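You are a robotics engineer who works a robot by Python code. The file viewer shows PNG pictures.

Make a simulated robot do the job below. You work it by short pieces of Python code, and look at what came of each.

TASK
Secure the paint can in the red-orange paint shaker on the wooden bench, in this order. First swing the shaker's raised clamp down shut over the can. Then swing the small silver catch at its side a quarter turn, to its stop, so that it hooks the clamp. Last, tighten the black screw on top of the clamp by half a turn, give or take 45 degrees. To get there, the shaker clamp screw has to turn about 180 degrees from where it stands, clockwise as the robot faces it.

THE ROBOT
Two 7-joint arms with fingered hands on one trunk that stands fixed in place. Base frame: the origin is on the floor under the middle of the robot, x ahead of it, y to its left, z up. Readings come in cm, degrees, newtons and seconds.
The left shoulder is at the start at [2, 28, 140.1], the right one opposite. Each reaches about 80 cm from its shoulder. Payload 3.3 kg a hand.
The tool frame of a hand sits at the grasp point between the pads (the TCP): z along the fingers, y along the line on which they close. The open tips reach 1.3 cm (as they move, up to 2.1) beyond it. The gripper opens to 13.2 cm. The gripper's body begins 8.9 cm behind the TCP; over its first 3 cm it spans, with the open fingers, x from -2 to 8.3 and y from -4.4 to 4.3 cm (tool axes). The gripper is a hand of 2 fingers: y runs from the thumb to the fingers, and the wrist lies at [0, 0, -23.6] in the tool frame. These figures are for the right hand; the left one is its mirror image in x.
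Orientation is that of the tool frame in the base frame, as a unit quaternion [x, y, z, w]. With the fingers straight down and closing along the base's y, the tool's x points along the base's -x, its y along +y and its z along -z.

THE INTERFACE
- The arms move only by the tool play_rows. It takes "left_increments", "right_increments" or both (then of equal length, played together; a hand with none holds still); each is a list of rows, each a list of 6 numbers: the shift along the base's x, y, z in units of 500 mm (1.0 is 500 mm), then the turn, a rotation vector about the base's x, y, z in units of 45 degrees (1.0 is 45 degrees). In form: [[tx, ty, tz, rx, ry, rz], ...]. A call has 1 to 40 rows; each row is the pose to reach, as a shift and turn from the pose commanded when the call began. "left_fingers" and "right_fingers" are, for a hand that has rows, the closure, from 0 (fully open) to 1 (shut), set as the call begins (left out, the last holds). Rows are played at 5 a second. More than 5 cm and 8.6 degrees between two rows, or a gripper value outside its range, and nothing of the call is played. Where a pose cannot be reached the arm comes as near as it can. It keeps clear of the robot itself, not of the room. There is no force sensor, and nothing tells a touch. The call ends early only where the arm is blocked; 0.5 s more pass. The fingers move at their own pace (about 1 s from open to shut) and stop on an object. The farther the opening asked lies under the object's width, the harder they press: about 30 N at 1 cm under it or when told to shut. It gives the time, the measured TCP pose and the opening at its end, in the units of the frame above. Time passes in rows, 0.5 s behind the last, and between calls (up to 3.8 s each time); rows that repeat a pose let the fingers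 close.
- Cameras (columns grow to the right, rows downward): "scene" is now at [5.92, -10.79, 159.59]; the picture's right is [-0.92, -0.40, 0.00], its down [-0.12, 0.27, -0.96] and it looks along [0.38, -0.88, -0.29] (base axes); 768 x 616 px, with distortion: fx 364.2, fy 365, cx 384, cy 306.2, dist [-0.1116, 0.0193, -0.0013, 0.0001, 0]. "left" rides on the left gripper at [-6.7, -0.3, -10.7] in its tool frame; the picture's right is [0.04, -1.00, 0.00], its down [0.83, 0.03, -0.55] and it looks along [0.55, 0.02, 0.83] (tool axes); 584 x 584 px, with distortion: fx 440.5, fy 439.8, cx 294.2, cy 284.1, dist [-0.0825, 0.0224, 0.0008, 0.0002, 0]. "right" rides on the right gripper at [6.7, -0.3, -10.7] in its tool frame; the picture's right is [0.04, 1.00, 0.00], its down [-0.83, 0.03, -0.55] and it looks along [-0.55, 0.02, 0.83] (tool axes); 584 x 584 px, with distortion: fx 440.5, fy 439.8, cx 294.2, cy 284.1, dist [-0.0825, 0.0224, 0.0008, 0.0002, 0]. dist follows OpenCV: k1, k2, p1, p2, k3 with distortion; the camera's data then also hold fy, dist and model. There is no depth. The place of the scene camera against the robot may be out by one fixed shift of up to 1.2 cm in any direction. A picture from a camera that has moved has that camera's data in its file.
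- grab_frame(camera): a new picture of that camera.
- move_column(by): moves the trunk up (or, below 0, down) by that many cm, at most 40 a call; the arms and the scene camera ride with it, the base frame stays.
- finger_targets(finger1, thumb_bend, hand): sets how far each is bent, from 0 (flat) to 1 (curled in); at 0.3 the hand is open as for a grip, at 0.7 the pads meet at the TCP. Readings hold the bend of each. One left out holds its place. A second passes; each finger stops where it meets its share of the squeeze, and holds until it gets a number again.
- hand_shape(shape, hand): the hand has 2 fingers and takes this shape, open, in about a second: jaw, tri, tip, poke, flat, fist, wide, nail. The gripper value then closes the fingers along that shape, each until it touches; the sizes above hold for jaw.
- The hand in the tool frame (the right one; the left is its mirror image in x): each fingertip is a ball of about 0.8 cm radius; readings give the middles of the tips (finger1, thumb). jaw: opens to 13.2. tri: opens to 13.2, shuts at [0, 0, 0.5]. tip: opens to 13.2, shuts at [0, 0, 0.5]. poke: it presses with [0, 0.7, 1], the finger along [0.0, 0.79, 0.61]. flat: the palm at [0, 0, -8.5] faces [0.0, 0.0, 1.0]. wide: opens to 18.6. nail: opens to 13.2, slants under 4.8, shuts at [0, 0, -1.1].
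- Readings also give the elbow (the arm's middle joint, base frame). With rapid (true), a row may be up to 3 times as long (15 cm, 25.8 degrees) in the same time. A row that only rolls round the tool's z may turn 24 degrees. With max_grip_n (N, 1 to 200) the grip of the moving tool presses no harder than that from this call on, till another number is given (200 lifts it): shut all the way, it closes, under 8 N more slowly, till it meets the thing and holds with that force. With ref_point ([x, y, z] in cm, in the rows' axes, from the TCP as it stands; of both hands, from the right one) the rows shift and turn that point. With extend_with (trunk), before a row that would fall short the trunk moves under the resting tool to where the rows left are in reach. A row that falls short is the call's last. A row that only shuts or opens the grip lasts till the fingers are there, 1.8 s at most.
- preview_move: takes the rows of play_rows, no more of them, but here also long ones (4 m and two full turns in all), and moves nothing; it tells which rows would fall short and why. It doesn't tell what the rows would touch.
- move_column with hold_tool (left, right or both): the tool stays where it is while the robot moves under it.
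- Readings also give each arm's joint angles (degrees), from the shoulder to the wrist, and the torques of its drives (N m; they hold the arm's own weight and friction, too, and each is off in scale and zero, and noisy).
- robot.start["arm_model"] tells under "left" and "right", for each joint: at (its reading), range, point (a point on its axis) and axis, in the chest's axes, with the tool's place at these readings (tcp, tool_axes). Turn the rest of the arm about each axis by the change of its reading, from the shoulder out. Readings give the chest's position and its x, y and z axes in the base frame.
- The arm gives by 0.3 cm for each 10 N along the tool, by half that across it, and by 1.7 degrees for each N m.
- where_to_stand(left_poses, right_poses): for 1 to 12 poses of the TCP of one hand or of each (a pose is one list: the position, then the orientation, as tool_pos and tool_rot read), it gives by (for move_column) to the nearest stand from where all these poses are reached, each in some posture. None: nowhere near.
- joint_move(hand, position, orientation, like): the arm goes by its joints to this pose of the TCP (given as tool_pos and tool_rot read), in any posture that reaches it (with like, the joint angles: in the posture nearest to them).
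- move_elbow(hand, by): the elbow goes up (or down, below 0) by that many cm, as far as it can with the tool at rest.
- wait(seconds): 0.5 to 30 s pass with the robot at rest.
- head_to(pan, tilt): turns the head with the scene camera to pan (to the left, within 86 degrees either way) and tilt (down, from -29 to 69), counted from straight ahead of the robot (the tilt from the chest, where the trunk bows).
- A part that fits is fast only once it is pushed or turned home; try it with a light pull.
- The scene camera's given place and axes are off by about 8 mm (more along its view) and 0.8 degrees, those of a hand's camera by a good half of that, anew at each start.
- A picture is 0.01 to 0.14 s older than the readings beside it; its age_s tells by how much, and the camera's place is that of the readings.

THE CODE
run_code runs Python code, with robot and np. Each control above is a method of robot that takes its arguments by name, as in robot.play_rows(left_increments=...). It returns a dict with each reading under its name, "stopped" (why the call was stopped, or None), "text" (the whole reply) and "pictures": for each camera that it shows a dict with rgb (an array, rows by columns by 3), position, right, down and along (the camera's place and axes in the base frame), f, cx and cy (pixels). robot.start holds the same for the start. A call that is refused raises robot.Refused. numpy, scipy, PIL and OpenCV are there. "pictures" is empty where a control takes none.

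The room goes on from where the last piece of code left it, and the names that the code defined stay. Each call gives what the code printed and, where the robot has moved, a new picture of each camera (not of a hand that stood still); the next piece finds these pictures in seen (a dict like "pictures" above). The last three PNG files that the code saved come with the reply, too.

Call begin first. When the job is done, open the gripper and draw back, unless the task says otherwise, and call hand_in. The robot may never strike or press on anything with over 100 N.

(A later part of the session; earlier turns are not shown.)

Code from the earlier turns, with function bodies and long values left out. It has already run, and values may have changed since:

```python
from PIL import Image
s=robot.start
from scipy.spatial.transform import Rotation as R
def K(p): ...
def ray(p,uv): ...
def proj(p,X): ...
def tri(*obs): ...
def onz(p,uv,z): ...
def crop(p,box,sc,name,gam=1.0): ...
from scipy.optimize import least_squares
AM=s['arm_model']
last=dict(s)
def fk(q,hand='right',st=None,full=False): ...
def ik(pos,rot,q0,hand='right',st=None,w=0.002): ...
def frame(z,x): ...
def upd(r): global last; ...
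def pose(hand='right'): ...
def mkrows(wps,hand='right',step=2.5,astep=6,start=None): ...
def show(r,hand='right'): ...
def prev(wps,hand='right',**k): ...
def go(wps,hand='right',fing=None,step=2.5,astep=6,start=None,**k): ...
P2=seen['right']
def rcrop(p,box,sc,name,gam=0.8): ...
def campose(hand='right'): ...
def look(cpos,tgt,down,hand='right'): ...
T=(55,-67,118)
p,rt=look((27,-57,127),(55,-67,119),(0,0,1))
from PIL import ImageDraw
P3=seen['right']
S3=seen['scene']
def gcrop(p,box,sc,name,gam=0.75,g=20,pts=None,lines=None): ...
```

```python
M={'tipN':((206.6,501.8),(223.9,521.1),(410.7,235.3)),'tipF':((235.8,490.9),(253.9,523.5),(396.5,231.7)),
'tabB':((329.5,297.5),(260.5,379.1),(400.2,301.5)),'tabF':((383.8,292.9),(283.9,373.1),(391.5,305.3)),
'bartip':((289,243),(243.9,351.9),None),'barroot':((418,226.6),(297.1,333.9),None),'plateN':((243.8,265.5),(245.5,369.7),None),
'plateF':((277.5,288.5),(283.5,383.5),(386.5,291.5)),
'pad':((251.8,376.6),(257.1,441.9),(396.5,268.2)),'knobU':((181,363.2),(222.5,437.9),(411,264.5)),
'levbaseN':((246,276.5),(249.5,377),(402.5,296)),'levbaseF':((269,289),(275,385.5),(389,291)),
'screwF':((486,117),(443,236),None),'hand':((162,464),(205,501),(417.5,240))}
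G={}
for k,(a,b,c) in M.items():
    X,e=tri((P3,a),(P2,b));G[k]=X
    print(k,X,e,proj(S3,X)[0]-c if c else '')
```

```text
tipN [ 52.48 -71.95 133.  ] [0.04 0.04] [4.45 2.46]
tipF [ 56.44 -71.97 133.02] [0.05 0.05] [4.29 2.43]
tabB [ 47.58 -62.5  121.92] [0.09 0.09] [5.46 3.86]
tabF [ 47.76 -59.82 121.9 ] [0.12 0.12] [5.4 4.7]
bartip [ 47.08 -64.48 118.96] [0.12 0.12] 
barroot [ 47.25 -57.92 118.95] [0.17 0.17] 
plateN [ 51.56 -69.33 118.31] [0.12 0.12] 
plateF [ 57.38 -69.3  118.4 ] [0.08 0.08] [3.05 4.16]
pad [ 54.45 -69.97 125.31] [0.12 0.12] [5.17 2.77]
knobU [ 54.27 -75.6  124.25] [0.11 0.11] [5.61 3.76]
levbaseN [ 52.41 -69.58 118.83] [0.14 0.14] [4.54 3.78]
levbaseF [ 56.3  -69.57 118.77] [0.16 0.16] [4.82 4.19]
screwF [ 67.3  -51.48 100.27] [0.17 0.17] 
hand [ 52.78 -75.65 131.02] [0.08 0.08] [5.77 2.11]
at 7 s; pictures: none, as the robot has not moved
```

```python
print('cab corner',tri((P3,(300,546)),(S3,(340,180))))
for uv in [(400,190),(500,203)]:
    o,d=ray(S3,uv);print([o+d*(y-o[1])/d[1] for y in(-70,-73)])
def st_at(dz):
    d=dict(last);c=np.array(last['chest position'],float);c[2]=140+dz;d['chest position']=c;return d
q=np.array(last['right_joint angles'],float)
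for q4 in (2,10,20,30,45,60):
    best=[]
    for q5 in (-80,0,80):
        qq=q.copy();qq[3]=q4;qq[4]=q5;p,r_,pts=fk(qq,full=True);best.append(np.linalg.norm(p-23.6*r_[:,2]-pts[1]))
    print(q4,np.array(best))
def hrot(az,pitch,up=1):
    # az: azimuth from TCP to wrist; pitch: fingers down
    a=np.radians(az);t=np.radians(pitch)
    z=np.array([-np.cos(a)*np.cos(t),-np.sin(a)*np.cos(t),-np.sin(t)])
    h=np.array([-np.cos(a),-np.sin(a),0]);x=h*np.sin(t)+np.array([0,0,1])*np.cos(t)
    return frame(z,up*x)
for dz in (0,-8):
 for az in (95,100,105,110):
  for pt in (0,15,30):
    out=[]
    for p in [(54.4,-72.3,131.8),(54.4,-60.5,128),(54.4,-56.5,118.5)]:
        qq,e=ik(np.array(p),hrot(az,pt),[60,20,0,40,0,0,30],st=st_at(dz));out.append((qq.round(0),round(e,1)))
    print(dz,az,pt,*[f'{a} {b}' for a,b in out])
```

```text
cab corner (array([ 77.81, -74.54, 142.48]), array([0.18, 0.18]))
[array([ 55.37, -70.  , 143.11]), array([ 57.68, -73.  , 142.41])]
[array([ 33.5 , -70.  , 143.67]), array([ 34.73, -73.  , 143.01])]
2 [50.73 56.11 50.73]
10 [50.94 56.3  50.95]
20 [50.88 56.16 50.88]
30 [50.44 55.59 50.45]
45 [49.1  53.94 49.11]
60 [46.97 51.37 46.97]
0 95 0 [79.  8. 67. 29. 30. 43. 38.] 0.0 [ 70. -11.  58.  45.  43.  43.  49.] 0.0 [ 66. -11.  78.  34.  21.  62.  41.] 0.0
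0 95 15 [90. 10. 78. 26. 36. 41. 30.] 0.0 [79. -8. 55. 41. 60. 30. 53.] 0.0 [ 73. -13.  73.  40.  45.  45.  51.] 0.0
0 95 30 [100.  18. 110.  18.  19.  55.  -2.] 0.0 [92. -3. 71. 34. 63. 32. 46.] 0.0 [81. -9. 71. 36. 60. 32. 55.] 0.0
0 100 0 [71.  6. 46. 39. 43. 23. 53.] 0.0 [ 62. -11.  41.  54.  51.  27.  55.] 0.0 [ 60. -15.  62.  44.  35.  47.  53.] 0.0
0 100 15 [82. 10. 47. 31. 54. 14. 51.] 0.0 [70. -8. 37. 52. 65. 11. 54.] 0.0 [ 64. -14.  49.  47.  58.  25.  61.] 0.0
0 100 30 [100.  15.  89.  24.  42.  38.  18.] 0.0 [82. -2. 37. 38. 76.  0. 54.] 0.0 [71. -9. 42. 42. 71.  5. 62.] 0.0
0 105 0 [63.  6. 38. 52. 43.  9. 55.] 0.0 [ 55. -11.  34.  64.  50.  16.  53.] 0.0 [ 52. -16.  47.  53.  42.  33.  60.] 0.0
0 105 15 [73.  8. 35. 46. 55. -4. 51.] 0.0 [64. -9. 33. 64. 62.  2. 48.] 0.0 [ 56. -15.  38.  58.  58.  12.  59.] 0.0
0 105 30 [95. 16. 56. 21. 60. 10. 41.] 0.0 [76. -5. 34. 53. 74. -8. 45.] 0.0 [ 64. -11.  37.  56.  69.  -4.  54.] 0.0
0 110 0 [58.  6. 36. 61. 39. -0. 54.] 0.0 [ 50. -11.  31.  73.  46.   7.  51.] 0.0 [ 45. -16.  38.  63.  41.  23.  60.] 0.0
0 110 15 [ 68.   8.  34.  57.  52. -13.  47.] 0.0 [ 59. -10.  31.  73.  59.  -6.  43.] 0.0 [ 50. -15.  34.  68.  54.   3.  55.] 0.0
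0 110 30 [ 84.  15.  31.  36.  63. -20.  47.] 0.0 [ 72.  -6.  33.  63.  72. -14.  37.] 0.0 [ 60. -12.  35.  66.  66. -10.  47.] 0.0
-8 95 0 [86.  7. 60. 31. 38. 38. 36.] 0.0 [ 75. -10.  46.  48.  55.  34.  48.] 0.0 [ 69. -16.  61.  47.  42.  48.  48.] 0.0
-8 95 15 [100.  11.  83.  25.  33.  46.  17.] 0.0 [88. -8. 53. 40. 65. 30. 47.] 0.0 [ 77. -14.  57.  44.  61.  34.  54.] 0.0
-8 95 30 [106.  20. 121.  12.   1.  64. -26.] 0.5 [104.  -3.  85.  35.  56.  46.  30.] 0.0 [88. -8. 65. 36. 69. 29. 53.] 0.0
-8 100 0 [78.  7. 39. 41. 49. 16. 49.] 0.0 [ 67. -10.  33.  59.  58.  19.  48.] 0.0 [ 61. -16.  43.  55.  51.  32.  55.] 0.0
-8 100 15 [95. 10. 55. 28. 54. 22. 38.] 0.0 [79. -7. 33. 50. 71.  8. 48.] 0.0 [ 68. -14.  37.  53.  67.  15.  55.] 0.0
-8 100 30 [110.  17. 106.  20.  27.  53.  -6.] 0.0 [97. -1. 49. 29. 77. 13. 48.] 0.0 [78. -8. 37. 44. 78.  2. 55.] 0.0
-8 105 0 [71.  7. 32. 54. 48.  3. 48.] 0.0 [ 62. -10.  29.  69.  55.   9.  45.] 0.0 [ 54. -16.  34.  65.  51.  20.  54.] 0.0
-8 105 15 [85. 10. 31. 40. 60. -5. 46.] 0.0 [73. -8. 29. 63. 68. -1. 40.] 0.0 [ 61. -15.  32.  65.  64.   6.  49.] 0.0
-8 105 30 [110.  16.  88.  24.  46.  37.  10.] 0.0 [88. -2. 32. 44. 80. -7. 42.] 0.0 [ 73. -10.  34.  57.  76.  -5.  45.] 0.0
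-8 110 0 [66.  7. 32. 63. 44. -7. 47.] 0.0 [ 57. -10.  27.  78.  52.   1.  42.] 0.0 [ 48. -16.  30.  74.  48.  12.  52.] 0.0
-8 110 15 [ 79.  10.  30.  52.  58. -15.  41.] 0.0 [69. -9. 28. 72. 66. -8. 34.] 0.0 [ 57. -16.  30.  75.  61.  -2.  44.] 0.0
-8 110 30 [ 99.  21.   3.  13.  62. -37.  66.] 0.0 [ 84.  -3.  31.  56.  79. -13.  32.] 0.0 [ 69. -12.  33.  67.  74. -11.  38.] 0.0
at 7 s; pictures: none, as the robot has not moved
```

```python
pl,rl=pose('left')
prev([(pl+np.array([4,14,0]),rl)],'left')
pA=np.array([38,-47,130.]);rA=frame((0.62,-0.35,-0.7),(-0.6,0.35,-0.7))
qA,e=ik(pA,rA,last['right_joint angles']);print(qA,e)
pB=np.array([52,-45,131.]);rB=hrot(125,15)
qB,e=ik(pB,rB,[50,-5,30,80,55,-10,45]);print(qB,e)
for t in np.linspace(0,1,11):
    p,r_,pts=fk(qA+(qB-qA)*t,full=True);print(p,r_[:,2],pts[3],pts[5])
prev([(pA,rA)])
```

```text
every row is in reach
left fingertips at the last pose, as now bent (base frame): [[32.1, 18.7, 140.0], [32.1, 3.8, 140.0]]
[ -1.53 143.87   3.29 140.05 -48.07 -13.81  95.53] 0.0025572911546785644
[ 45.93 -21.     3.27 103.04  78.44 -17.8   25.45] 0.0009264925423749678
[ 38. -47. 130.] [ 0.62 -0.35 -0.7 ] [  5.59 -45.34 163.27] [ 23.33 -38.71 146.57]
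[ 43.15 -39.85 131.88] [ 0.79  0.01 -0.61] [  3.96 -51.34 157.67] [ 24.51 -39.97 146.4 ]
[ 46.94 -34.74 138.68] [ 0.9   0.28 -0.33] [  3.46 -55.43 150.56] [ 25.63 -41.25 146.55]
[ 48.42 -33.59 147.94] [0.92 0.39 0.06] [  4.35 -57.29 142.69] [ 26.66 -42.71 146.62]
[ 47.66 -36.9  156.49] [0.84 0.31 0.44] [  6.58 -56.77 134.91] [ 27.72 -44.23 146.15]
[ 45.66 -43.57 161.53] [0.7  0.08 0.71] [  9.92 -53.9  128.04] [ 29.04 -45.36 144.84]
[ 43.94 -51.31 161.49] [ 0.55 -0.25  0.79] [ 13.9  -48.93 122.74] [ 30.83 -45.45 142.72]
[ 43.8  -57.3  156.45] [ 0.45 -0.57  0.69] [ 17.9  -42.26 119.51] [ 33.15 -43.86 140.2 ]
[ 45.72 -59.   148.04] [ 0.42 -0.8   0.43] [ 21.26 -34.44 118.54] [ 35.71 -40.12 137.96]
[ 49.01 -54.91 138.74] [ 0.47 -0.88  0.08] [ 23.34 -26.11 119.76] [ 37.92 -34.14 136.73]
[ 52. -45. 131.] [ 0.55 -0.79 -0.26] [ 23.63 -17.96 122.85] [ 38.9  -26.31 137.12]
every row is in reach
right fingertips at the last pose, as now bent (base frame): [[42.0, -40.6, 129.9], [34.6, -53.4, 129.8]]
at 7 s; pictures: scene
```

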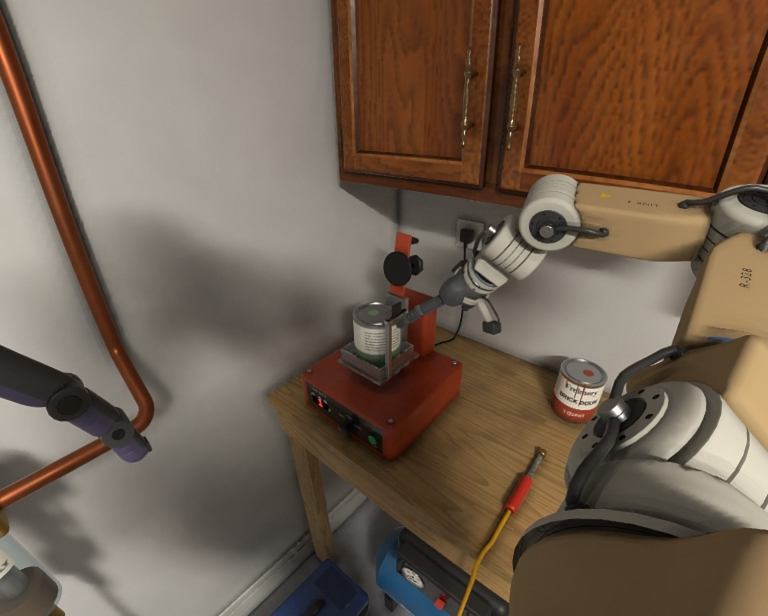

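```python
go([(pl+np.array([4,14,0]),rl)],'left')
p0,r0=pose()
z1=np.array([0.85,-0.42,-0.3]);r1=frame(z1,(0.3,0.7,-0.6));p1=np.array([42,-50,131.])
r2=frame((0.8,-0.55,-0.22),(0.5,0.8,0.3));p2=np.array([47,-48,133.])
w=[((36,-55,127),r0),(p1,r1),(p2,r2)]
prev(w)
```

```text
t 9.3 stopped None pos [32.1, 11.12, 140.52] rot [0.0, 1.0, 0.001, -0.001] w 13.2 
 q [170.3, -1.8, -144.5, 95.4, -16.4, 75.0, -70.6] tq [8.55, 2.19, 0.77, -3.42, 0.05, 0.05, 0.02] elbow [9.12, 25.63, 168.17] chest [0.34, -0.31, 139.82]
right hand would fall short: row 18, 19, 20, 21, 22, 23, 24 (row 18: joint 2, 4, 7 at its end (1 is at the shoulder); short by 0.7 cm and 7.0 degrees; another posture of the arm reaches the last pose; with extend_with the robot looks for a place from which the rows are in reach)
right fingertips at the last pose, as now bent (base frame): [[47.4, -50.7, 140.0], [47.3, -45.5, 126.1]]
at 9 s; pictures: scene, left
```

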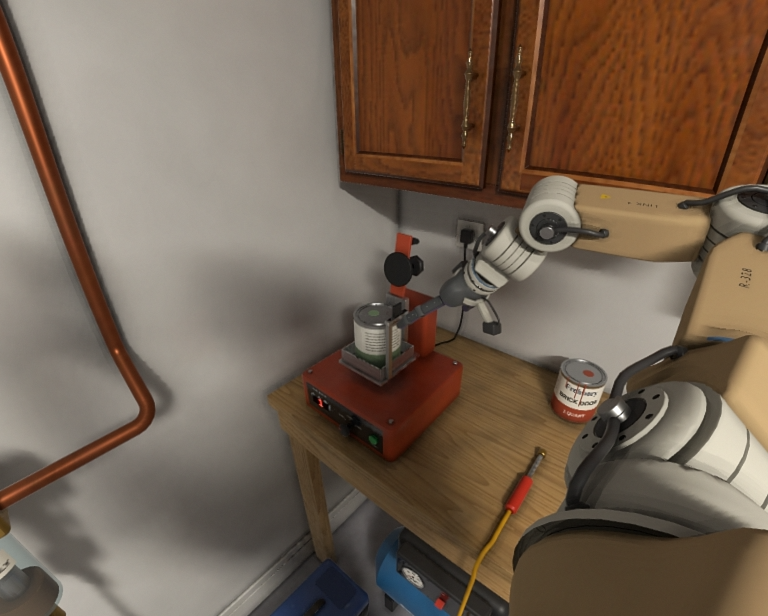

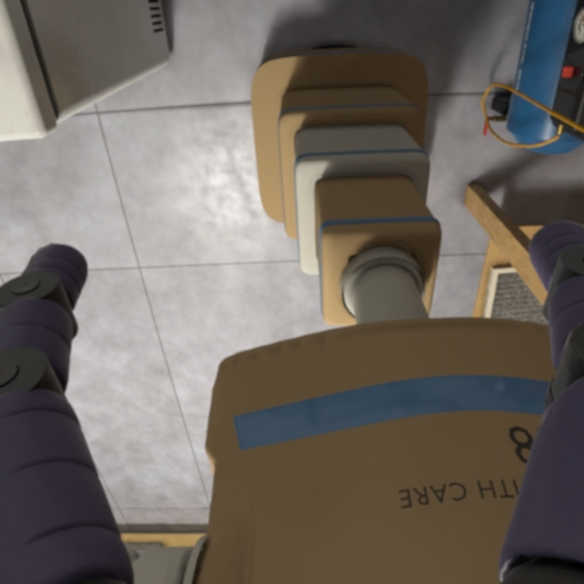

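```python
pA=np.array([38,-56,130.]);rA=frame((0.8,-0.3,-0.5),(-0.5,0.2,-0.8))
qA,e=ik(pA,rA,[30,70,-10,110,-20,-8,-10]);print(qA,e)
qn=np.array(last['right_joint angles'])
for pB,rB in [((48,-48,132),hrot(140,5)),((46,-50,133),hrot(150,0))]:
    qB,e=ik(np.array(pB),rB,[35,10,20,110,20,-10,45]);print(qB,e)
    for t in np.linspace(0,1,11):
        p,r_,pts=fk(qn+(qB-qn)*t,full=True);print(p,r_[:,2],r_[:,0],pts[3],pts[5])
```

```text
[ 40.88 120.74 -43.57 134.8  -33.   -27.    43.34] 0.0011558840618157904
[ 29.63 -21.    14.78 129.24  49.4  -40.65  25.12] 0.001596736528551627
[ 38.18 -60.8  123.51] [ 0.62 -0.23 -0.75] [-0.69  0.3  -0.66] [ -0.67 -56.21 147.56] [ 23.5  -55.47 141.24]
[ 47.05 -50.43 125.53] [ 0.81  0.02 -0.59] [-0.56  0.3  -0.77] [  3.19 -57.22 142.54] [ 27.9  -50.94 139.37]
[ 52.48 -40.75 130.73] [ 0.91  0.23 -0.34] [-0.41  0.41 -0.81] [  6.95 -56.85 137.37] [ 30.93 -46.24 138.72]
[ 54.79 -33.75 138.05] [ 0.94  0.35 -0.04] [-0.26  0.6  -0.76] [ 10.43 -55.1  132.31] [ 32.68 -42.02 139.05]
[ 54.77 -30.61 145.83] [0.9  0.35 0.25] [-0.14  0.8  -0.59] [ 13.49 -52.08 127.6 ] [ 33.39 -38.78 139.93]
[ 53.43 -31.53 152.24] [0.85 0.22 0.48] [-0.07  0.95 -0.3 ] [ 16.   -47.92 123.47] [ 33.39 -36.69 140.84]
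[ 51.73 -35.62 155.63] [0.79 0.   0.61] [-0.04  1.    0.05] [ 17.85 -42.84 120.14] [ 32.96 -35.64 141.27]
[ 50.29 -41.23 155.02] [ 0.76 -0.25  0.6 ] [-0.03  0.91  0.42] [ 18.99 -37.05 117.76] [ 32.34 -35.26 140.85]
[ 49.35 -46.33 150.25] [ 0.75 -0.48  0.46] [-0.02  0.68  0.74] [ 19.38 -30.85 116.46] [ 31.65 -35.03 139.41]
[ 48.74 -49.03 142.08] [ 0.76 -0.62  0.21] [0.01 0.34 0.94] [ 19.04 -24.51 116.33] [ 30.89 -34.38 137.04]
[ 48. -48. 132.] [ 0.76 -0.64 -0.09] [ 0.07 -0.06  1.  ] [ 18.   -18.34 117.38] [ 29.96 -32.87 134.06]
[ 13.79  -0.63  20.21 135.66  18.79 -55.92  68.85] 0.0016973387983968142
[ 38.18 -60.8  123.51] [ 0.62 -0.23 -0.75] [-0.69  0.3  -0.66] [ -0.67 -56.21 147.56] [ 23.5  -55.47 141.24]
[ 45.43 -52.39 124.33] [ 0.77 -0.05 -0.63] [-0.58  0.35 -0.74] [  2.69 -57.15 143.39] [ 27.15 -51.3  139.28]
[ 50.34 -44.29 127.09] [ 0.88  0.12 -0.47] [-0.46  0.47 -0.75] [  5.72 -57.12 138.91] [ 29.62 -47.09 138.1 ]
[ 53.14 -37.82 131.38] [ 0.94  0.23 -0.27] [-0.35  0.65 -0.68] [  8.32 -56.13 134.28] [ 31.02 -43.29 137.65]
[ 54.28 -33.87 136.42] [ 0.96  0.27 -0.06] [-0.26  0.82 -0.5 ] [ 10.42 -54.23 129.68] [ 31.57 -40.25 137.73]
[ 54.27 -32.82 141.15] [0.96 0.23 0.13] [-0.19  0.95 -0.24] [ 11.96 -51.46 125.3 ] [ 31.47 -38.18 138.03]
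[ 53.53 -34.48 144.51] [0.96 0.11 0.27] [-0.14  0.99  0.09] [ 12.92 -47.94 121.31] [ 30.9  -37.11 138.22]
[ 52.32 -38.14 145.62] [ 0.94 -0.05  0.32] [-0.1   0.9   0.43] [ 13.31 -43.76 117.87] [ 29.99 -36.88 137.98]
[ 50.72 -42.72 144.  ] [ 0.93 -0.23  0.29] [-0.06  0.69  0.72] [ 13.17 -39.07 115.14] [ 28.8  -37.22 137.08]
[ 48.66 -47.04 139.63] [ 0.9  -0.39  0.18] [-0.02  0.37  0.93] [ 12.56 -34.01 113.23] [ 27.33 -37.79 135.41]
[ 46. -50. 133.] [ 0.87 -0.5   0.  ] [0. 0. 1.] [ 11.57 -28.75 112.23] [ 25.53 -38.19 133.  ]
at 9 s; pictures: none, as the robot has not moved
```

```python
p0,r0=pose()
go([((37,-56,128),r0)])
pB=np.array((46,-50,133.));rB=hrot(150,0)
r=upd(robot.joint_move(hand='right',position=[float(v) for v in pB],orientation=[float(v) for v in R.from_matrix(rB).as_quat()],like=[13.8,-0.6,20.2,135.7,18.8,-55.9,68.9]));show(r)
```

```text
t 11.0 stopped None pos [36.94, -55.83, 128.08] rot [0.183, 0.918, -0.054, 0.348] w 13.21 
 q [32.5, 111.0, -17.6, 124.3, -65.1, -7.0, 51.4] tq [2.61, 8.68, 5.67, -1.87, 0.61, -0.35, 0.05] elbow [-0.86, -55.46, 149.66] chest [0.32, -0.29, 139.82]
t 14.1 stopped None pos [45.96, -50.04, 132.96] rot [0.683, -0.183, 0.683, 0.182] w 13.22 
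 q [-40.4, 114.5, 25.4, 136.3, -45.2, -89.7, -109.3] tq [7.52, 6.43, 4.67, -0.93, 0.22, -0.65, 0.01] elbow [12.47, -54.0, 148.39] chest [0.32, -0.29, 139.92]
at 14 s; pictures: scene, right
```

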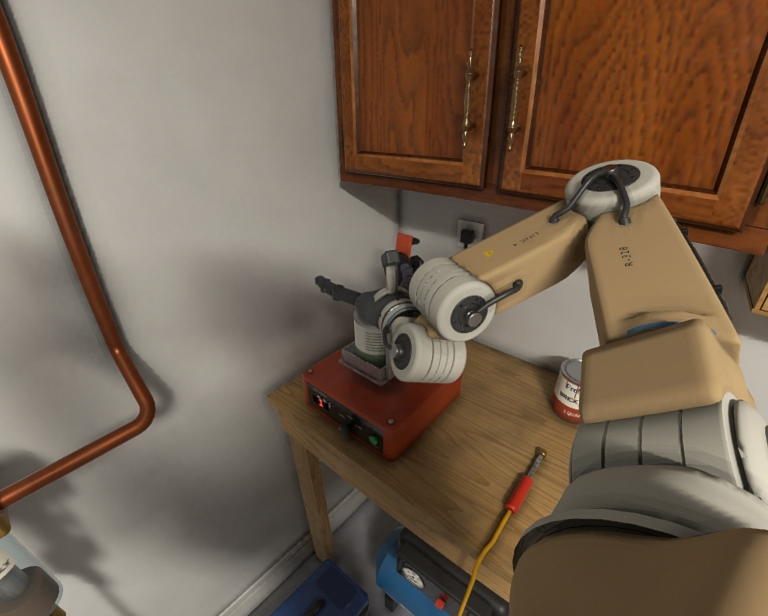

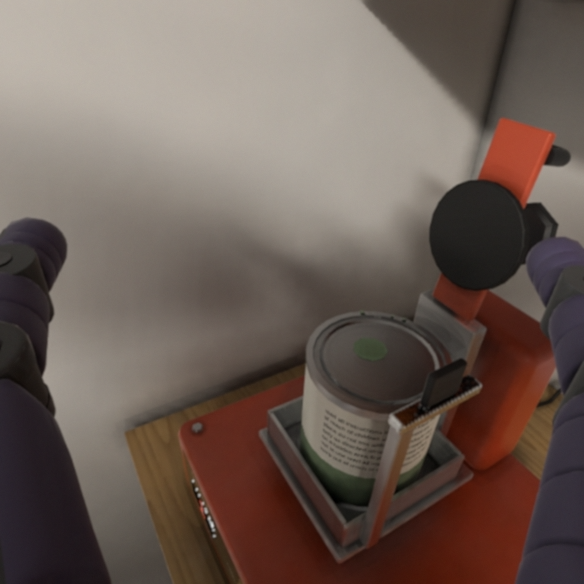

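```python
P4=seen['right']
r=upd(robot.move_elbow(hand='right',by=-32));show(r);print(r['text'][:300])
```

```text
t 15.2 stopped None pos [46.0, -50.05, 132.87] rot [0.684, -0.184, 0.682, 0.182] w 13.22 
 q [-63.3, 105.9, 57.7, 136.0, -62.5, -89.8, -107.8] tq [7.45, 4.03, 5.04, -0.14, 0.18, -0.83, 0.06] elbow [12.07, -55.45, 143.13] chest [0.32, -0.3, 139.94]
time_s: 15.2
left_tool_pos: [32.12, 11.12, 140.53]
left_tool_rot: [0.0, 1.0, 0.001, -0.001]
left_width: 13.2
left_shape: jaw
left_bend: [0.3, 0.3]
left_fingertips: [[-0.01, 7.42, 0.5], [-0.05, -7.51, 0.56]]
left_joint angles: [170.4, -1.8, -144.4, 95.4, -16.5, 75.1, -70.5]
left_joint torques: [8.19,
at 15 s; pictures: scene, right
```

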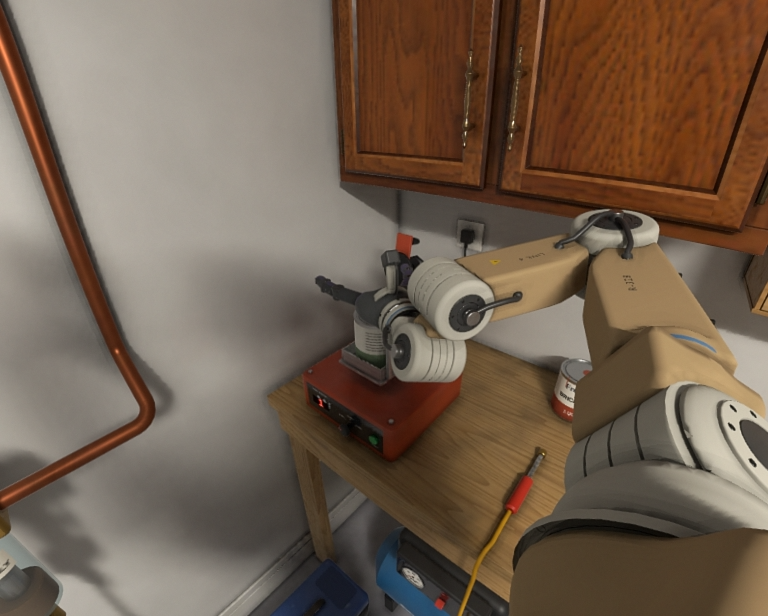

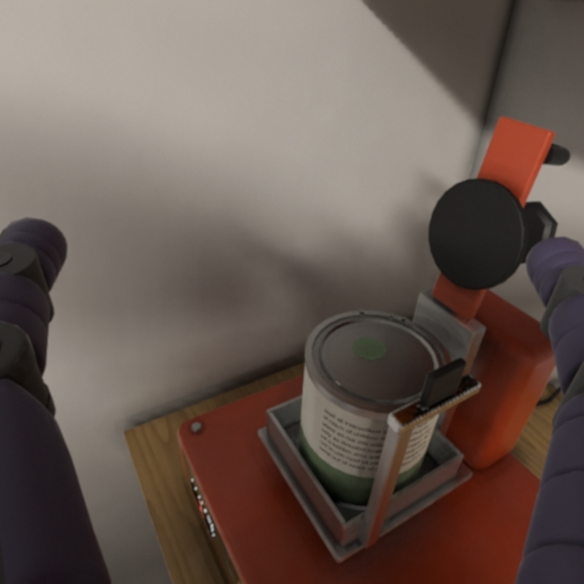

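```python
qn=np.array(last['right_joint angles'])
for pB,rB in [((60,-46,137),hrot(145,10)),((57,-50,137),hrot(125,10))]:
    qB,e=ik(np.array(pB),rB,[55,5,30,75,40,-20,50]);print(qB,e)
    for t in np.linspace(0,1,11):
        p,r_,pts=fk(qn+(qB-qn)*t,full=True);print(p,r_[:,2],r_[:,0],pts[3],pts[5])
    prev([(pB,rB)])
```

```text
[ 53.15 -16.18  15.71  99.57  55.3  -40.03  26.56] 0.0009883396235091798
[ 45.74 -49.94 133.24] [ 0.87 -0.5   0.  ] [-0. -0.  1.] [ 11.93 -55.45 143.27] [ 25.28 -38.11 133.24]
[ 43.34 -57.59 135.32] [ 0.75 -0.66 -0.02] [-0.36 -0.44  0.82] [  6.36 -57.01 141.27] [ 25.62 -41.95 135.81]
[ 40.87 -63.34 135.86] [ 0.66 -0.75 -0.08] [-0.69 -0.65  0.32] [  2.06 -57.21 137.16] [ 25.21 -45.73 137.64]
[ 39.18 -67.36 135.22] [ 0.62 -0.77 -0.13] [-0.76 -0.56 -0.33] [ -0.2  -56.04 131.66] [ 24.45 -49.14 138.29]
[ 38.69 -69.84 133.82] [ 0.62 -0.77 -0.16] [-0.49 -0.22 -0.84] [ -0.02 -53.54 125.74] [ 23.97 -51.76 137.65]
[ 39.6  -70.84 132.04] [ 0.64 -0.75 -0.17] [-0.01  0.21 -0.98] [  2.57 -49.84 120.45] [ 24.43 -53.15 135.97]
[ 42.02 -70.18 130.31] [ 0.66 -0.73 -0.15] [ 0.46  0.56 -0.69] [  7.1  -45.09 116.75] [ 26.35 -52.87 133.97]
[ 45.91 -67.57 129.23] [ 0.68 -0.72 -0.15] [ 0.7   0.7  -0.13] [ 12.77 -39.53 115.31] [ 29.76 -50.66 132.66]
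[ 50.87 -62.69 129.56] [ 0.71 -0.69 -0.15] [0.67 0.59 0.46] [ 18.53 -33.41 116.44] [ 34.11 -46.41 133.07]
[ 56.02 -55.43 132.04] [ 0.75 -0.64 -0.16] [0.43 0.29 0.86] [ 23.32 -27.04 119.95] [ 38.3  -40.28 135.87]
[ 60. -46. 137.] [ 0.81 -0.56 -0.17] [ 0.14 -0.1   0.98] [ 26.22 -20.72 125.27] [ 40.93 -32.66 141.1 ]
right hand would fall short: row 4, 5, 6, 7 (row 4: joint 1, 7 at its end (1 is at the shoulder); short by 2.3 cm and 2.0 degrees; another posture of the arm reaches the last pose; with extend_with the robot looks for a place from which the rows are in reach)
right fingertips at the last pose, as now bent (base frame): [[56.2, -52.3, 137.1], [64.6, -40.2, 137.0]]
[ 58.61 -18.67  17.71  89.48  63.33 -16.25  28.63] 0.0006755906725367149
[ 45.74 -49.94 133.24] [ 0.87 -0.5   0.  ] [-0. -0.  1.] [ 11.93 -55.45 143.27] [ 25.28 -38.11 133.24]
[ 43.76 -57.8  135.13] [ 0.75 -0.66 -0.04] [-0.36 -0.47  0.8 ] [  6.25 -57.03 141.24] [ 25.95 -42.3  136.17]
[ 41.91 -63.58 135.95] [ 0.69 -0.72 -0.1 ] [-0.68 -0.69  0.25] [  1.95 -57.2  136.98] [ 25.61 -46.63 138.3 ]
[ 40.74 -67.81 136.15] [ 0.68 -0.72 -0.12] [-0.69 -0.58 -0.43] [ -0.13 -55.94 131.3 ] [ 24.72 -50.68 139.01]
[ 40.31 -70.9  135.92] [ 0.69 -0.72 -0.09] [-0.35 -0.22 -0.91] [  0.39 -53.31 125.28] [ 24.07 -53.87 138.06]
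[ 40.65 -72.88 135.09] [ 0.68 -0.73 -0.03] [ 0.18  0.21 -0.96] [  3.45 -49.44 120.06] [ 24.59 -55.56 135.75]
[ 42.06 -73.35 133.62] [ 0.64 -0.77  0.02] [ 0.63  0.51 -0.59] [  8.46 -44.51 116.67] [ 26.92 -55.21 133.04]
[ 44.91 -71.61 132.  ] [ 0.59 -0.81  0.03] [0.81 0.59 0.01] [ 14.48 -38.76 115.78] [ 31.08 -52.47 131.25]
[ 49.1  -67.12 131.33] [ 0.54 -0.84 -0.01] [0.7  0.44 0.56] [ 20.34 -32.49 117.61] [ 36.27 -47.28 131.67]
[ 53.68 -59.75 132.79] [ 0.53 -0.84 -0.09] [0.42 0.17 0.89] [ 24.9  -25.99 121.86] [ 41.04 -39.91 135.01]
[ 57. -50. 137.] [ 0.56 -0.81 -0.17] [ 0.1  -0.14  0.98] [ 27.23 -19.59 127.78] [ 43.65 -30.94 141.1 ]
right hand would fall short: row 2, 3, 4, 5 (row 2: joint 1, 7 at its end (1 is at the shoulder); short by 0.5 cm and 1.0 degrees; another posture of the arm reaches the last pose; with extend_with the robot looks for a place from which the rows are in reach)
right fingertips at the last pose, as now bent (base frame): [[51.2, -54.6, 137.1], [63.3, -46.1, 137.0]]
at 15 s; pictures: scene
```

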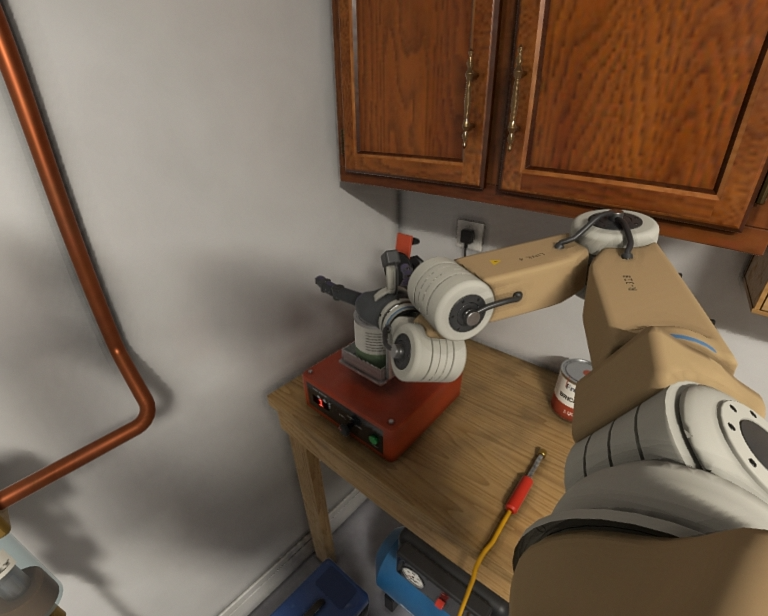

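```python
qB,e=ik(np.array((60,-46,137)),hrot(145,10),[55,5,30,75,40,-20,50])
rg=np.array(AM['right']['range'])
path=[qn.copy()]
for t in (0.25,0.5,0.75):
    q0=qn+(qB-qn)*t
    def f(q):
        p,r_=fk(q);return np.r_[(p-np.array([50+8*t,-46,137]))*1.0,(q-q0)*0.15]
    path.append(least_squares(f,q0,bounds=(rg[:,0]+2,rg[:,1]-2)).x)
path.append(qB)
for a,b in zip(path[:-1],path[1:]):
    print(b)
    for t in (0.33,0.67,1):
        p,r_,pts=fk(a+(b-a)*t,full=True);print('   ',p,r_[:,2],r_[:,0],pts[3],pts[5])
```

```text
[-41.45  99.37  45.7  131.07 -27.7  -61.   -74.21]
    [ 46.98 -49.84 133.13] [ 0.87 -0.48 -0.09] [-0.13 -0.41  0.9 ] [ 10.58 -55.84 143.72] [ 26.4  -38.4  135.23]
    [ 48.68 -48.53 134.36] [ 0.9  -0.41 -0.14] [-0.24 -0.74  0.63] [  9.23 -56.2  143.87] [ 27.35 -38.89 137.57]
    [ 50.39 -46.51 137.28] [ 0.95 -0.29 -0.12] [-0.26 -0.94  0.24] [  8.01 -56.5  143.76] [ 27.97 -39.57 140.08]
[ 11.71  38.88  12.35 125.19 -11.87 -49.58 -40.62]
    [ 47.58 -54.11 137.12] [ 0.91 -0.4  -0.09] [-0.4  -0.85 -0.35] [  2.65 -57.02 135.63] [ 26.   -44.75 139.36]
    [ 48.25 -54.07 135.05] [ 0.93 -0.36 -0.07] [-0.24 -0.46 -0.85] [  3.19 -53.6  125.72] [ 26.28 -45.51 136.66]
    [ 52.55 -46.62 136.67] [ 0.97 -0.22  0.04] [ 0.06  0.09 -0.99] [  9.26 -46.85 118.75] [ 29.52 -41.43 135.62]
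[ 27.99   5.88  10.14 117.27  19.04 -52.23  -7.03]
    [ 53.53 -47.75 137.9 ] [ 0.95 -0.3   0.09] [ 0.25  0.55 -0.8 ] [ 12.15 -42.27 116.5 ] [ 31.07 -40.72 135.73]
    [ 54.71 -47.94 137.83] [ 0.93 -0.36  0.09] [ 0.37  0.85 -0.37] [ 15.25 -37.01 115.48] [ 32.79 -39.34 135.83]
    [ 56.22 -46.52 136.89] [ 0.92 -0.39  0.03] [0.39 0.91 0.14] [ 18.05 -31.58 115.78] [ 34.51 -37.2  136.09]
[ 53.15 -16.18  15.71  99.57  55.3  -40.03  26.56]
    [ 57.4  -48.51 138.03] [ 0.87 -0.49  0.02] [0.38 0.7  0.61] [ 21.5  -27.97 118.16] [ 36.81 -36.91 137.55]
    [ 58.7  -48.48 137.82] [ 0.83 -0.55 -0.06] [0.27 0.32 0.91] [ 24.34 -24.26 121.46] [ 39.06 -35.4  139.16]
    [ 60. -46. 137.] [ 0.81 -0.56 -0.17] [ 0.14 -0.1   0.98] [ 26.22 -20.72 125.27] [ 40.93 -32.66 141.1 ]
at 15 s; pictures: none, as the robot has not moved
```

```python
def jm(q,hand='right'):
    p,r_=fk(q,hand)
    r=upd(robot.joint_move(hand=hand,position=[float(v) for v in p],orientation=[float(v) for v in R.from_matrix(r_).as_quat()],like=[float(v) for v in q]));show(r,hand)
    return np.abs(np.array(r[hand+'_joint angles'])-q).max()
for b in path[1:]:
    d=jm(b);print('dev',d)
    if d>25:break
```

```text
t 16.7 stopped None pos [50.48, -46.5, 137.24] rot [0.512, -0.546, 0.578, -0.324] w 13.22 
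 q [-40.5, 100.3, 45.4, 131.8, -30.7, -61.9, -70.9] tq [6.58, 6.21, 6.06, -0.47, 1.06, -0.35, -0.03] elbow [8.44, -56.27, 144.24] chest [0.31, -0.32, 140.11]
dev 3.314869630520576
t 18.6 stopped None pos [52.68, -46.52, 136.96] rot [0.112, 0.683, -0.039, 0.721] w 13.22 
 q [-39.9, 108.4, 10.7, 125.2, 44.6, -53.5, -6.2] tq [6.75, 6.6, 5.76, -0.5, 1.33, 0.26, -0.03] elbow [10.3, -55.46, 145.83] chest [0.41, -0.19, 139.99]
dev 69.52306157884114
at 19 s; pictures: scene, right
```

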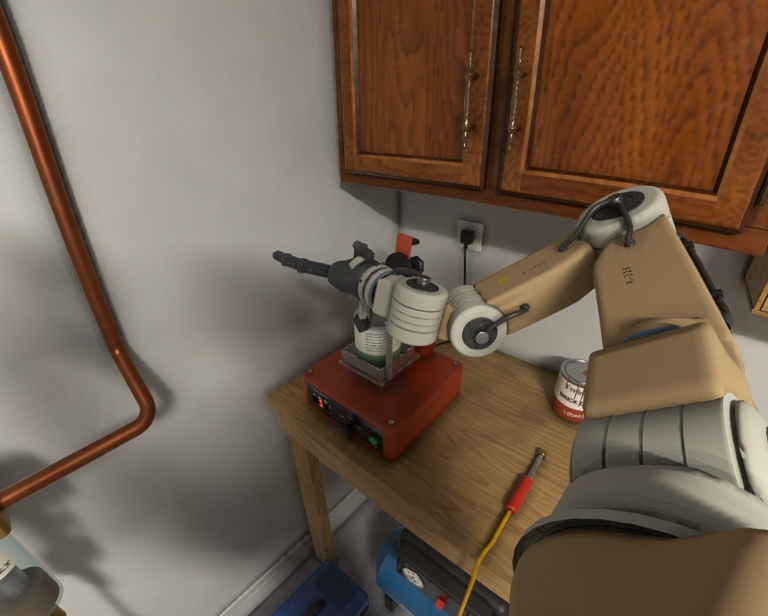

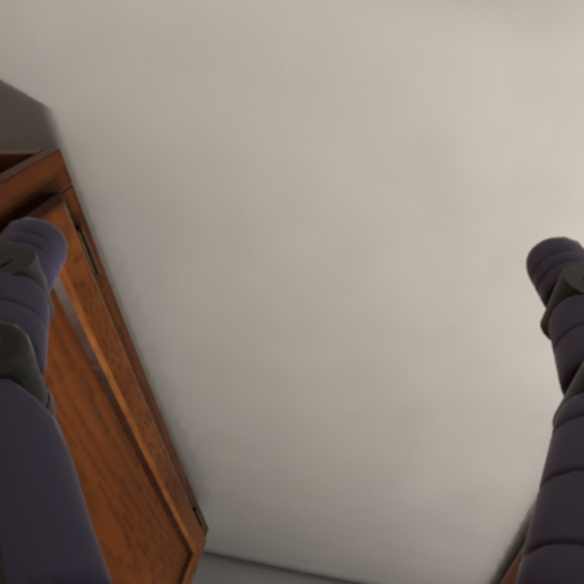

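```python
for dz in (0,-12):
 for pt in (20,35,50):
  q0=[20,40,20,60,0,0,90]
  for az in (195,180,165,150,135,120,105,95):
    qq,e=ik(np.array((54.4,-63.3,124)),hrot(az,pt),q0,st=st_at(dz));q0=qq
    print(dz,pt,az,qq.round(0),round(e,1),fk(qq,st=st_at(dz),full=True)[2][3].round(0))
```

```text
0 20 195 [ 55.  66. -20.  36. -61.  21. 123.] 0.0 [ 14. -54. 135.]
0 20 180 [ 19.  61.  16.  72. -49.  -6. 143.] 0.0 [  9. -54. 128.]
0 20 165 [ 14.  55.  18.  88. -39. -29. 150.] 0.0 [  9. -52. 125.]
0 20 150 [ 17.  51.   9.  95. -23. -51. 150.] 0.0 [ 10. -51. 124.]
0 20 135 [ 28.  55. -17.  94.   1. -68. 152.] 0.0 [ 13. -51. 126.]
0 20 120 [ 50.  55. -48.  86.  11. -83. 161.] 0.0 [ 17. -51. 130.]
0 20 105 [ 64.  46. -63.  69.  13. -94. 168.] 0.0 [ 22. -47. 131.]
0 20 95 [ 69.  37. -67.  52.  15. -96. 170.] 0.0 [ 26. -44. 132.]
0 35 195 [ 91.  63. -73.  26. -63.  27. 133.] 0.0 [ 18. -53. 141.]
0 35 180 [ 78.  78. -69.  68. -44.   5. 169.] 0.0 [ 11. -56. 139.]
0 35 165 [ 41.  68. -11.  77. -57. -27. 170.] 0.0 [ 12. -55. 133.]
0 35 150 [ 39.  53.   5.  82. -61. -57. 170.] 0.0 [ 15. -51. 128.]
0 35 135 [ 43.  46.   1.  83. -50. -76. 170.] 0.0 [ 18. -49. 127.]
0 35 120 [ 50.  45. -15.  78. -30. -88. 170.] 0.0 [ 20. -48. 128.]
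0 35 105 [ 61.  41. -34.  65. -11. -95. 170.] 0.0 [ 23. -46. 131.]
0 35 95 [ 69.  36. -44.  50.  -1. -96. 170.] 0.0 [ 26. -43. 133.]
0 50 195 [ 107.   49. -133.   18.  -45.   56.  163.] 0.0 [ 22. -49. 144.]
0 50 180 [ 111.   62. -109.   46.  -57.   17.  170.] 0.0 [ 17. -53. 145.]
0 50 165 [ 82.  62. -48.  51. -73. -24. 170.] 0.0 [ 18. -53. 140.]
0 50 150 [ 66.  49.  -4.  55. -78. -63. 170.] 0.0 [ 21. -50. 135.]
0 50 135 [ 62.  40.   6.  59. -68. -84. 170.] 0.0 [ 23. -47. 132.]
0 50 120 [ 63.  38.  -3.  59. -48. -92. 170.] 0.0 [ 24. -46. 132.]
0 50 105 [ 69.  36. -18.  50. -27. -95. 170.] 0.0 [ 26. -44. 134.]
0 50 95 [ 77.  32. -29.  36. -15. -94. 170.] 0.0 [ 27. -42. 137.]
-12 20 195 [ 93.  67. -47.  28. -72.  17. 126.] 0.0 [ 15. -54. 131.]
-12 20 180 [ 67.  84. -44.  76. -42.   4. 170.] 0.0 [  8. -57. 128.]
-12 20 165 [ 38.  70.   3.  87. -55. -29. 170.] 0.0 [ 11. -55. 122.]
-12 20 150 [ 43.  56.   7.  92. -58. -58. 170.] 0.0 [ 15. -52. 118.]
-12 20 135 [ 49.  52.  -5.  93. -45. -78. 170.] 0.0 [ 18. -51. 118.]
-12 20 120 [ 61.  52. -29.  86. -26. -91. 170.] 0.0 [ 20. -50. 121.]
-12 20 105 [  75.   47.  -52.   72.   -9. -100.  170.] 0.0 [ 24. -48. 124.]
-12 20 95 [  83.   39.  -63.   56.   -2. -102.  170.] 0.0 [ 26. -44. 126.]
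-12 35 195 [ 122.   55. -124.   21.  -57.   51.  152.] 0.0 [ 19. -50. 137.]
-12 35 180 [ 123.   71. -100.   58.  -59.   10.  170.] 0.0 [ 13. -55. 134.]
-12 35 165 [ 77.  64. -21.  65. -79. -35. 170.] 0.0 [ 16. -54. 127.]
-12 35 150 [ 67.  38.  25.  71. -82. -85. 156.] 0.0 [ 24. -47. 122.]
-12 35 135 [ 66.  38.  10.  74. -69. -92. 167.] 0.0 [ 24. -46. 122.]
-12 35 120 [ 69.  40.  -9.  71. -48. -98. 170.] 0.0 [ 24. -46. 123.]
-12 35 105 [  78.   39.  -31.   59.  -26. -102.  170.] 0.0 [ 26. -45. 126.]
-12 35 95 [  86.   34.  -44.   44.  -14. -101.  170.] 0.0 [ 27. -43. 129.]
-12 50 195 [100.  42.  28.  17. -11. -92.  41.] 0.0 [ 22. -49. 134.]
-12 50 180 [  83.   33.   32.   50.   -5. -102.   51.] 0.0 [ 26. -45. 127.]
-12 50 165 [  75.   31.   24.   62.    2. -102.   63.] 0.0 [ 26. -44. 124.]
-12 50 150 [  72.   32.   11.   66.    9. -101.   78.] 0.0 [ 26. -44. 123.]
-12 50 135 [  73.   35.   -4.   64.   15. -101.   94.] 0.0 [ 26. -44. 124.]
-12 50 120 [  79.   36.  -20.   56.   20. -102.  109.] 0.0 [ 26. -44. 126.]
-12 50 105 [  88.   31.  -34.   38.   21. -100.  123.] 0.0 [ 28. -42. 130.]
-12 50 95 [101.  25. -39.  12.   1. -91. 150.] 0.2 [ 29. -38. 135.]
at 19 s; pictures: none, as the robot has not moved
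```

```python
p0,r0=pose()
r1=frame((1,0.0,-0.1),(0,0,-1))
prev([((50,-37,139),r1)])
q1,e=ik(np.array((50,-37,139)),r1,last['right_joint angles']);print(q1,e)
for xd in [(0,0,-1),(0,1,0),(0,0,1),(0,-1,0)]:
  rB=frame((1,0,0),xd)
  qB,e=ik(np.array((69,-30,132)),rB,[45,15,0,75,0,-20,0]);print(qB,e)
  P=np.array([fk(q1+(qB-q1)*t)[0] for t in np.linspace(0,1,7)]);print(P.T)
```

```text
every row is in reach
right fingertips at the last pose, as now bent (base frame): [[50.4, -29.7, 138.7], [50.3, -44.5, 138.9]]
[-15.17 128.57  -5.21 136.74  20.35 -51.03  23.4 ] 0.0027614752376452028
[ 44.57  28.67 -33.62  88.63   8.24 -36.57 -52.31] 0.001124481555402088
[[ 50.    50.97  51.7   54.    58.45  64.17  69.  ]
 [-37.   -46.37 -53.08 -55.39 -52.24 -43.5  -30.  ]
 [139.   141.6  140.23 136.25 132.06 130.12 132.  ]]
[ 37.18   5.73  -1.81  88.74  -2.47 -35.61   7.08] 0.0004096945960561645
[[ 50.    51.28  52.02  54.01  58.19  63.97  69.  ]
 [-37.   -45.34 -52.33 -55.68 -53.49 -44.81 -30.  ]
 [139.   142.85 142.6  138.91 133.98 130.79 132.  ]]
[ 43.5  -20.16  31.92  88.4  -13.56 -38.61  62.67] 0.0013222266170423867
[[ 50.    51.13  50.63  51.3   55.47  62.76  69.  ]
 [-37.   -45.09 -54.05 -60.27 -59.71 -49.58 -30.  ]
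 [139.   146.36 148.67 144.98 137.61 131.6  132.  ]]
[  59.32   40.45  -62.48   88.35   14.66  -39.23 -120.43] 0.002255689209138745
[[ 50.    50.42  50.75  53.18  58.11  64.14  69.  ]
 [-37.   -47.91 -55.01 -56.7  -52.52 -43.11 -30.  ]
 [139.   141.09 138.83 134.22 130.21 129.18 132.  ]]
at 19 s; pictures: scene
```

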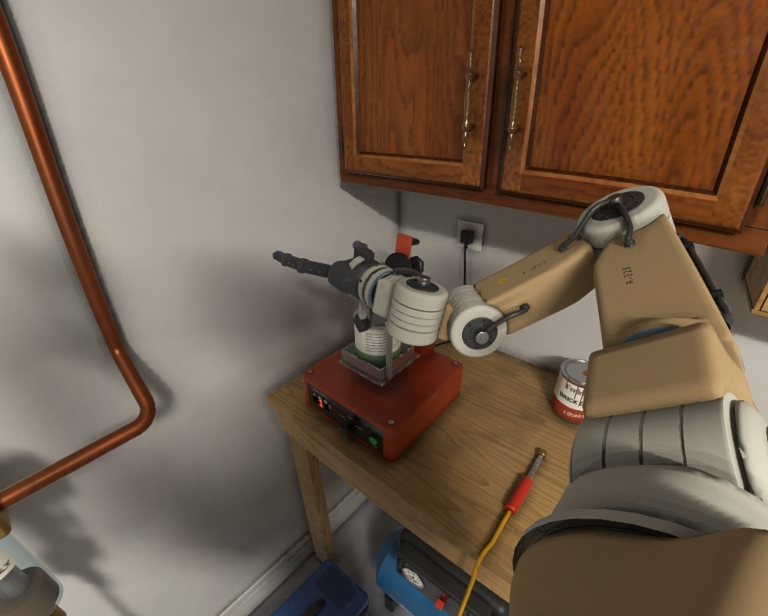

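```python
r1=frame((0.92,0.38,0.0),(0,0,-1))
prev([((49,-35,139),r1)])
go([((49,-35,139),r1)],fing=0.5)
r=upd(robot.move_elbow(hand='right',by=-30));show(r)
```

```text
every row is in reach
right fingertips at the last pose, as now bent (base frame): [[46.5, -28.1, 138.8], [52.1, -41.8, 139.0]]
t 20.5 stopped None pos [48.86, -35.08, 138.88] rot [-0.136, 0.693, 0.132, 0.695] w 6.53 
 q [-1.9, 107.3, -18.3, 129.2, 26.3, -15.0, 0.7] tq [5.72, 9.4, 5.69, -0.25, 1.67, 0.09, -0.04] elbow [4.82, -56.31, 147.9] chest [0.38, -0.19, 139.98]
t 23.4 stopped None pos [48.83, -34.88, 139.07] rot [-0.139, 0.692, 0.132, 0.696] w 6.63 
 q [72.2, 93.0, -74.2, 129.3, 2.7, -14.4, -1.5] tq [3.62, 2.97, 5.74, 0.26, 1.94, 0.0, -0.1] elbow [3.52, -57.07, 139.98] chest [0.29, -0.34, 139.43]
at 23 s; pictures: scene, right
```

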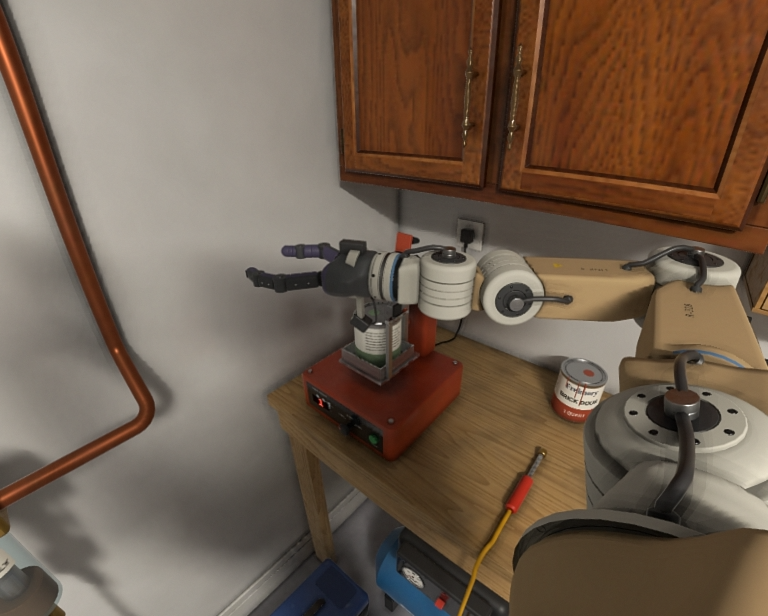

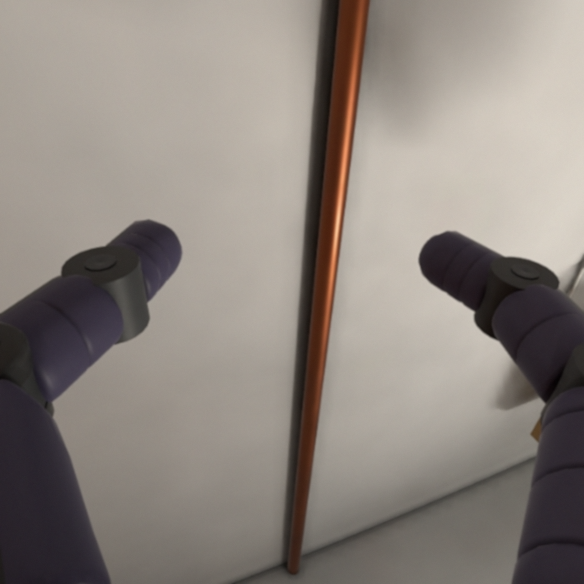

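```python
r1=frame((1,0.0,0.0),(0,0,-1))
prev([((63,-37,137),r1)])
go([((63,-37,137),r1)])
r=upd(robot.move_elbow(hand='right',by=-16));show(r)
```

```text
every row is in reach
right fingertips at the last pose, as now bent (base frame): [[63.5, -33.1, 136.8], [63.5, -41.4, 136.8]]
t 25.1 stopped None pos [63.18, -37.2, 136.72] rot [0.0, 0.71, 0.001, 0.704] w 6.65 
 q [72.7, 63.0, -71.7, 106.4, 0.9, -42.0, -8.8] tq [10.17, 2.59, 6.81, 1.1, 1.47, 0.09, -0.02] elbow [17.37, -52.49, 135.23] chest [0.48, -0.19, 139.01]
t 27.0 stopped None pos [63.19, -37.33, 136.85] rot [-0.001, 0.708, 0.0, 0.707] w 6.65 
 q [35.6, 26.4, 1.5, 105.5, -23.8, -45.5, -51.4] tq [10.63, 3.48, 2.29, 3.67, 0.88, 0.7, -0.02] elbow [19.51, -41.05, 120.08] chest [0.42, -0.16, 138.98]
at 27 s; pictures: scene, right
```

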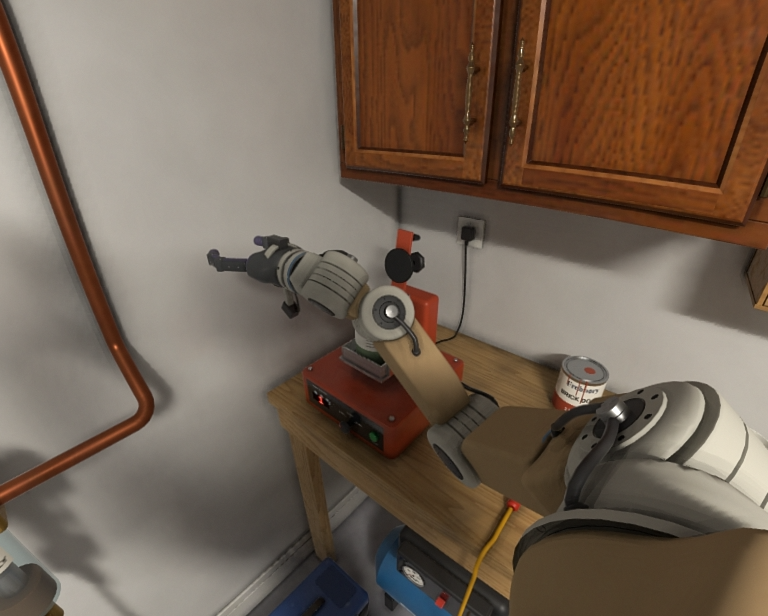

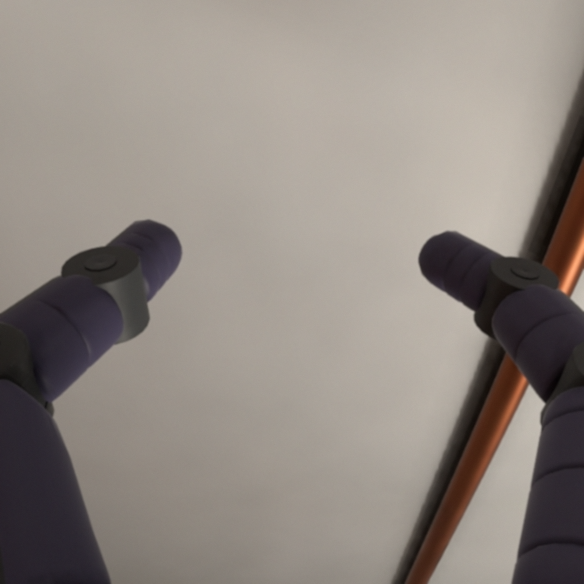

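```python
p0,r0=pose()
ra=R.from_rotvec(r0[:,2]*np.pi/2).as_matrix()@r0
w=[((63,-38,136),ra),((62,-42,135),hrot(165,5)),((56,-54,134),hrot(110,10))]
prev(w,astep=8)
```

```text
every row is in reach
right fingertips at the last pose, as now bent (base frame): [[52.2, -55.8, 133.9], [60.0, -52.9, 133.9]]
at 27 s; pictures: scene
```

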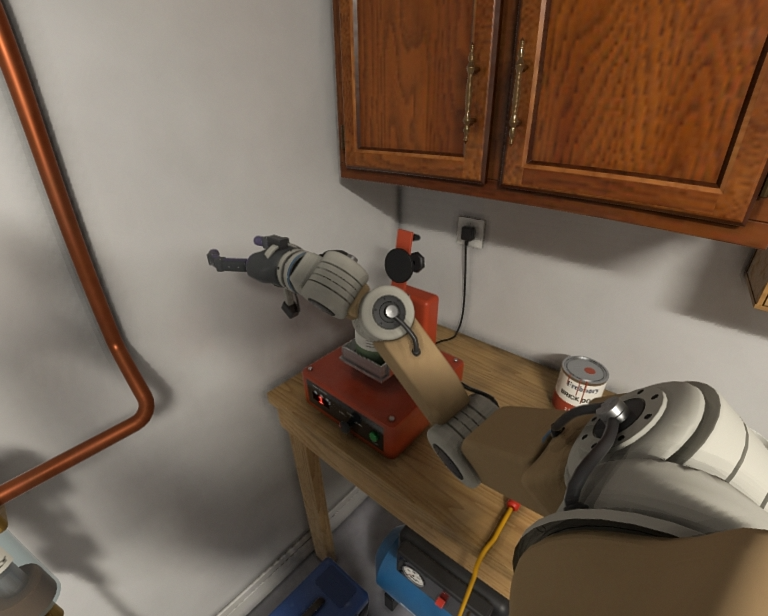

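```python
r=go(w,astep=8)
```

```text
t 34.5 stopped None pos [55.82, -53.88, 133.88] rot [0.627, -0.44, 0.528, 0.367] w 6.65 
 q [62.3, -10.6, 12.0, 70.3, 74.4, -6.9, 45.9] tq [14.46, 0.26, -2.71, 3.77, -1.19, 0.62, 0.05] elbow [28.71, -23.25, 128.22] chest [0.57, -0.11, 139.03]
at 35 s; pictures: scene, right
```

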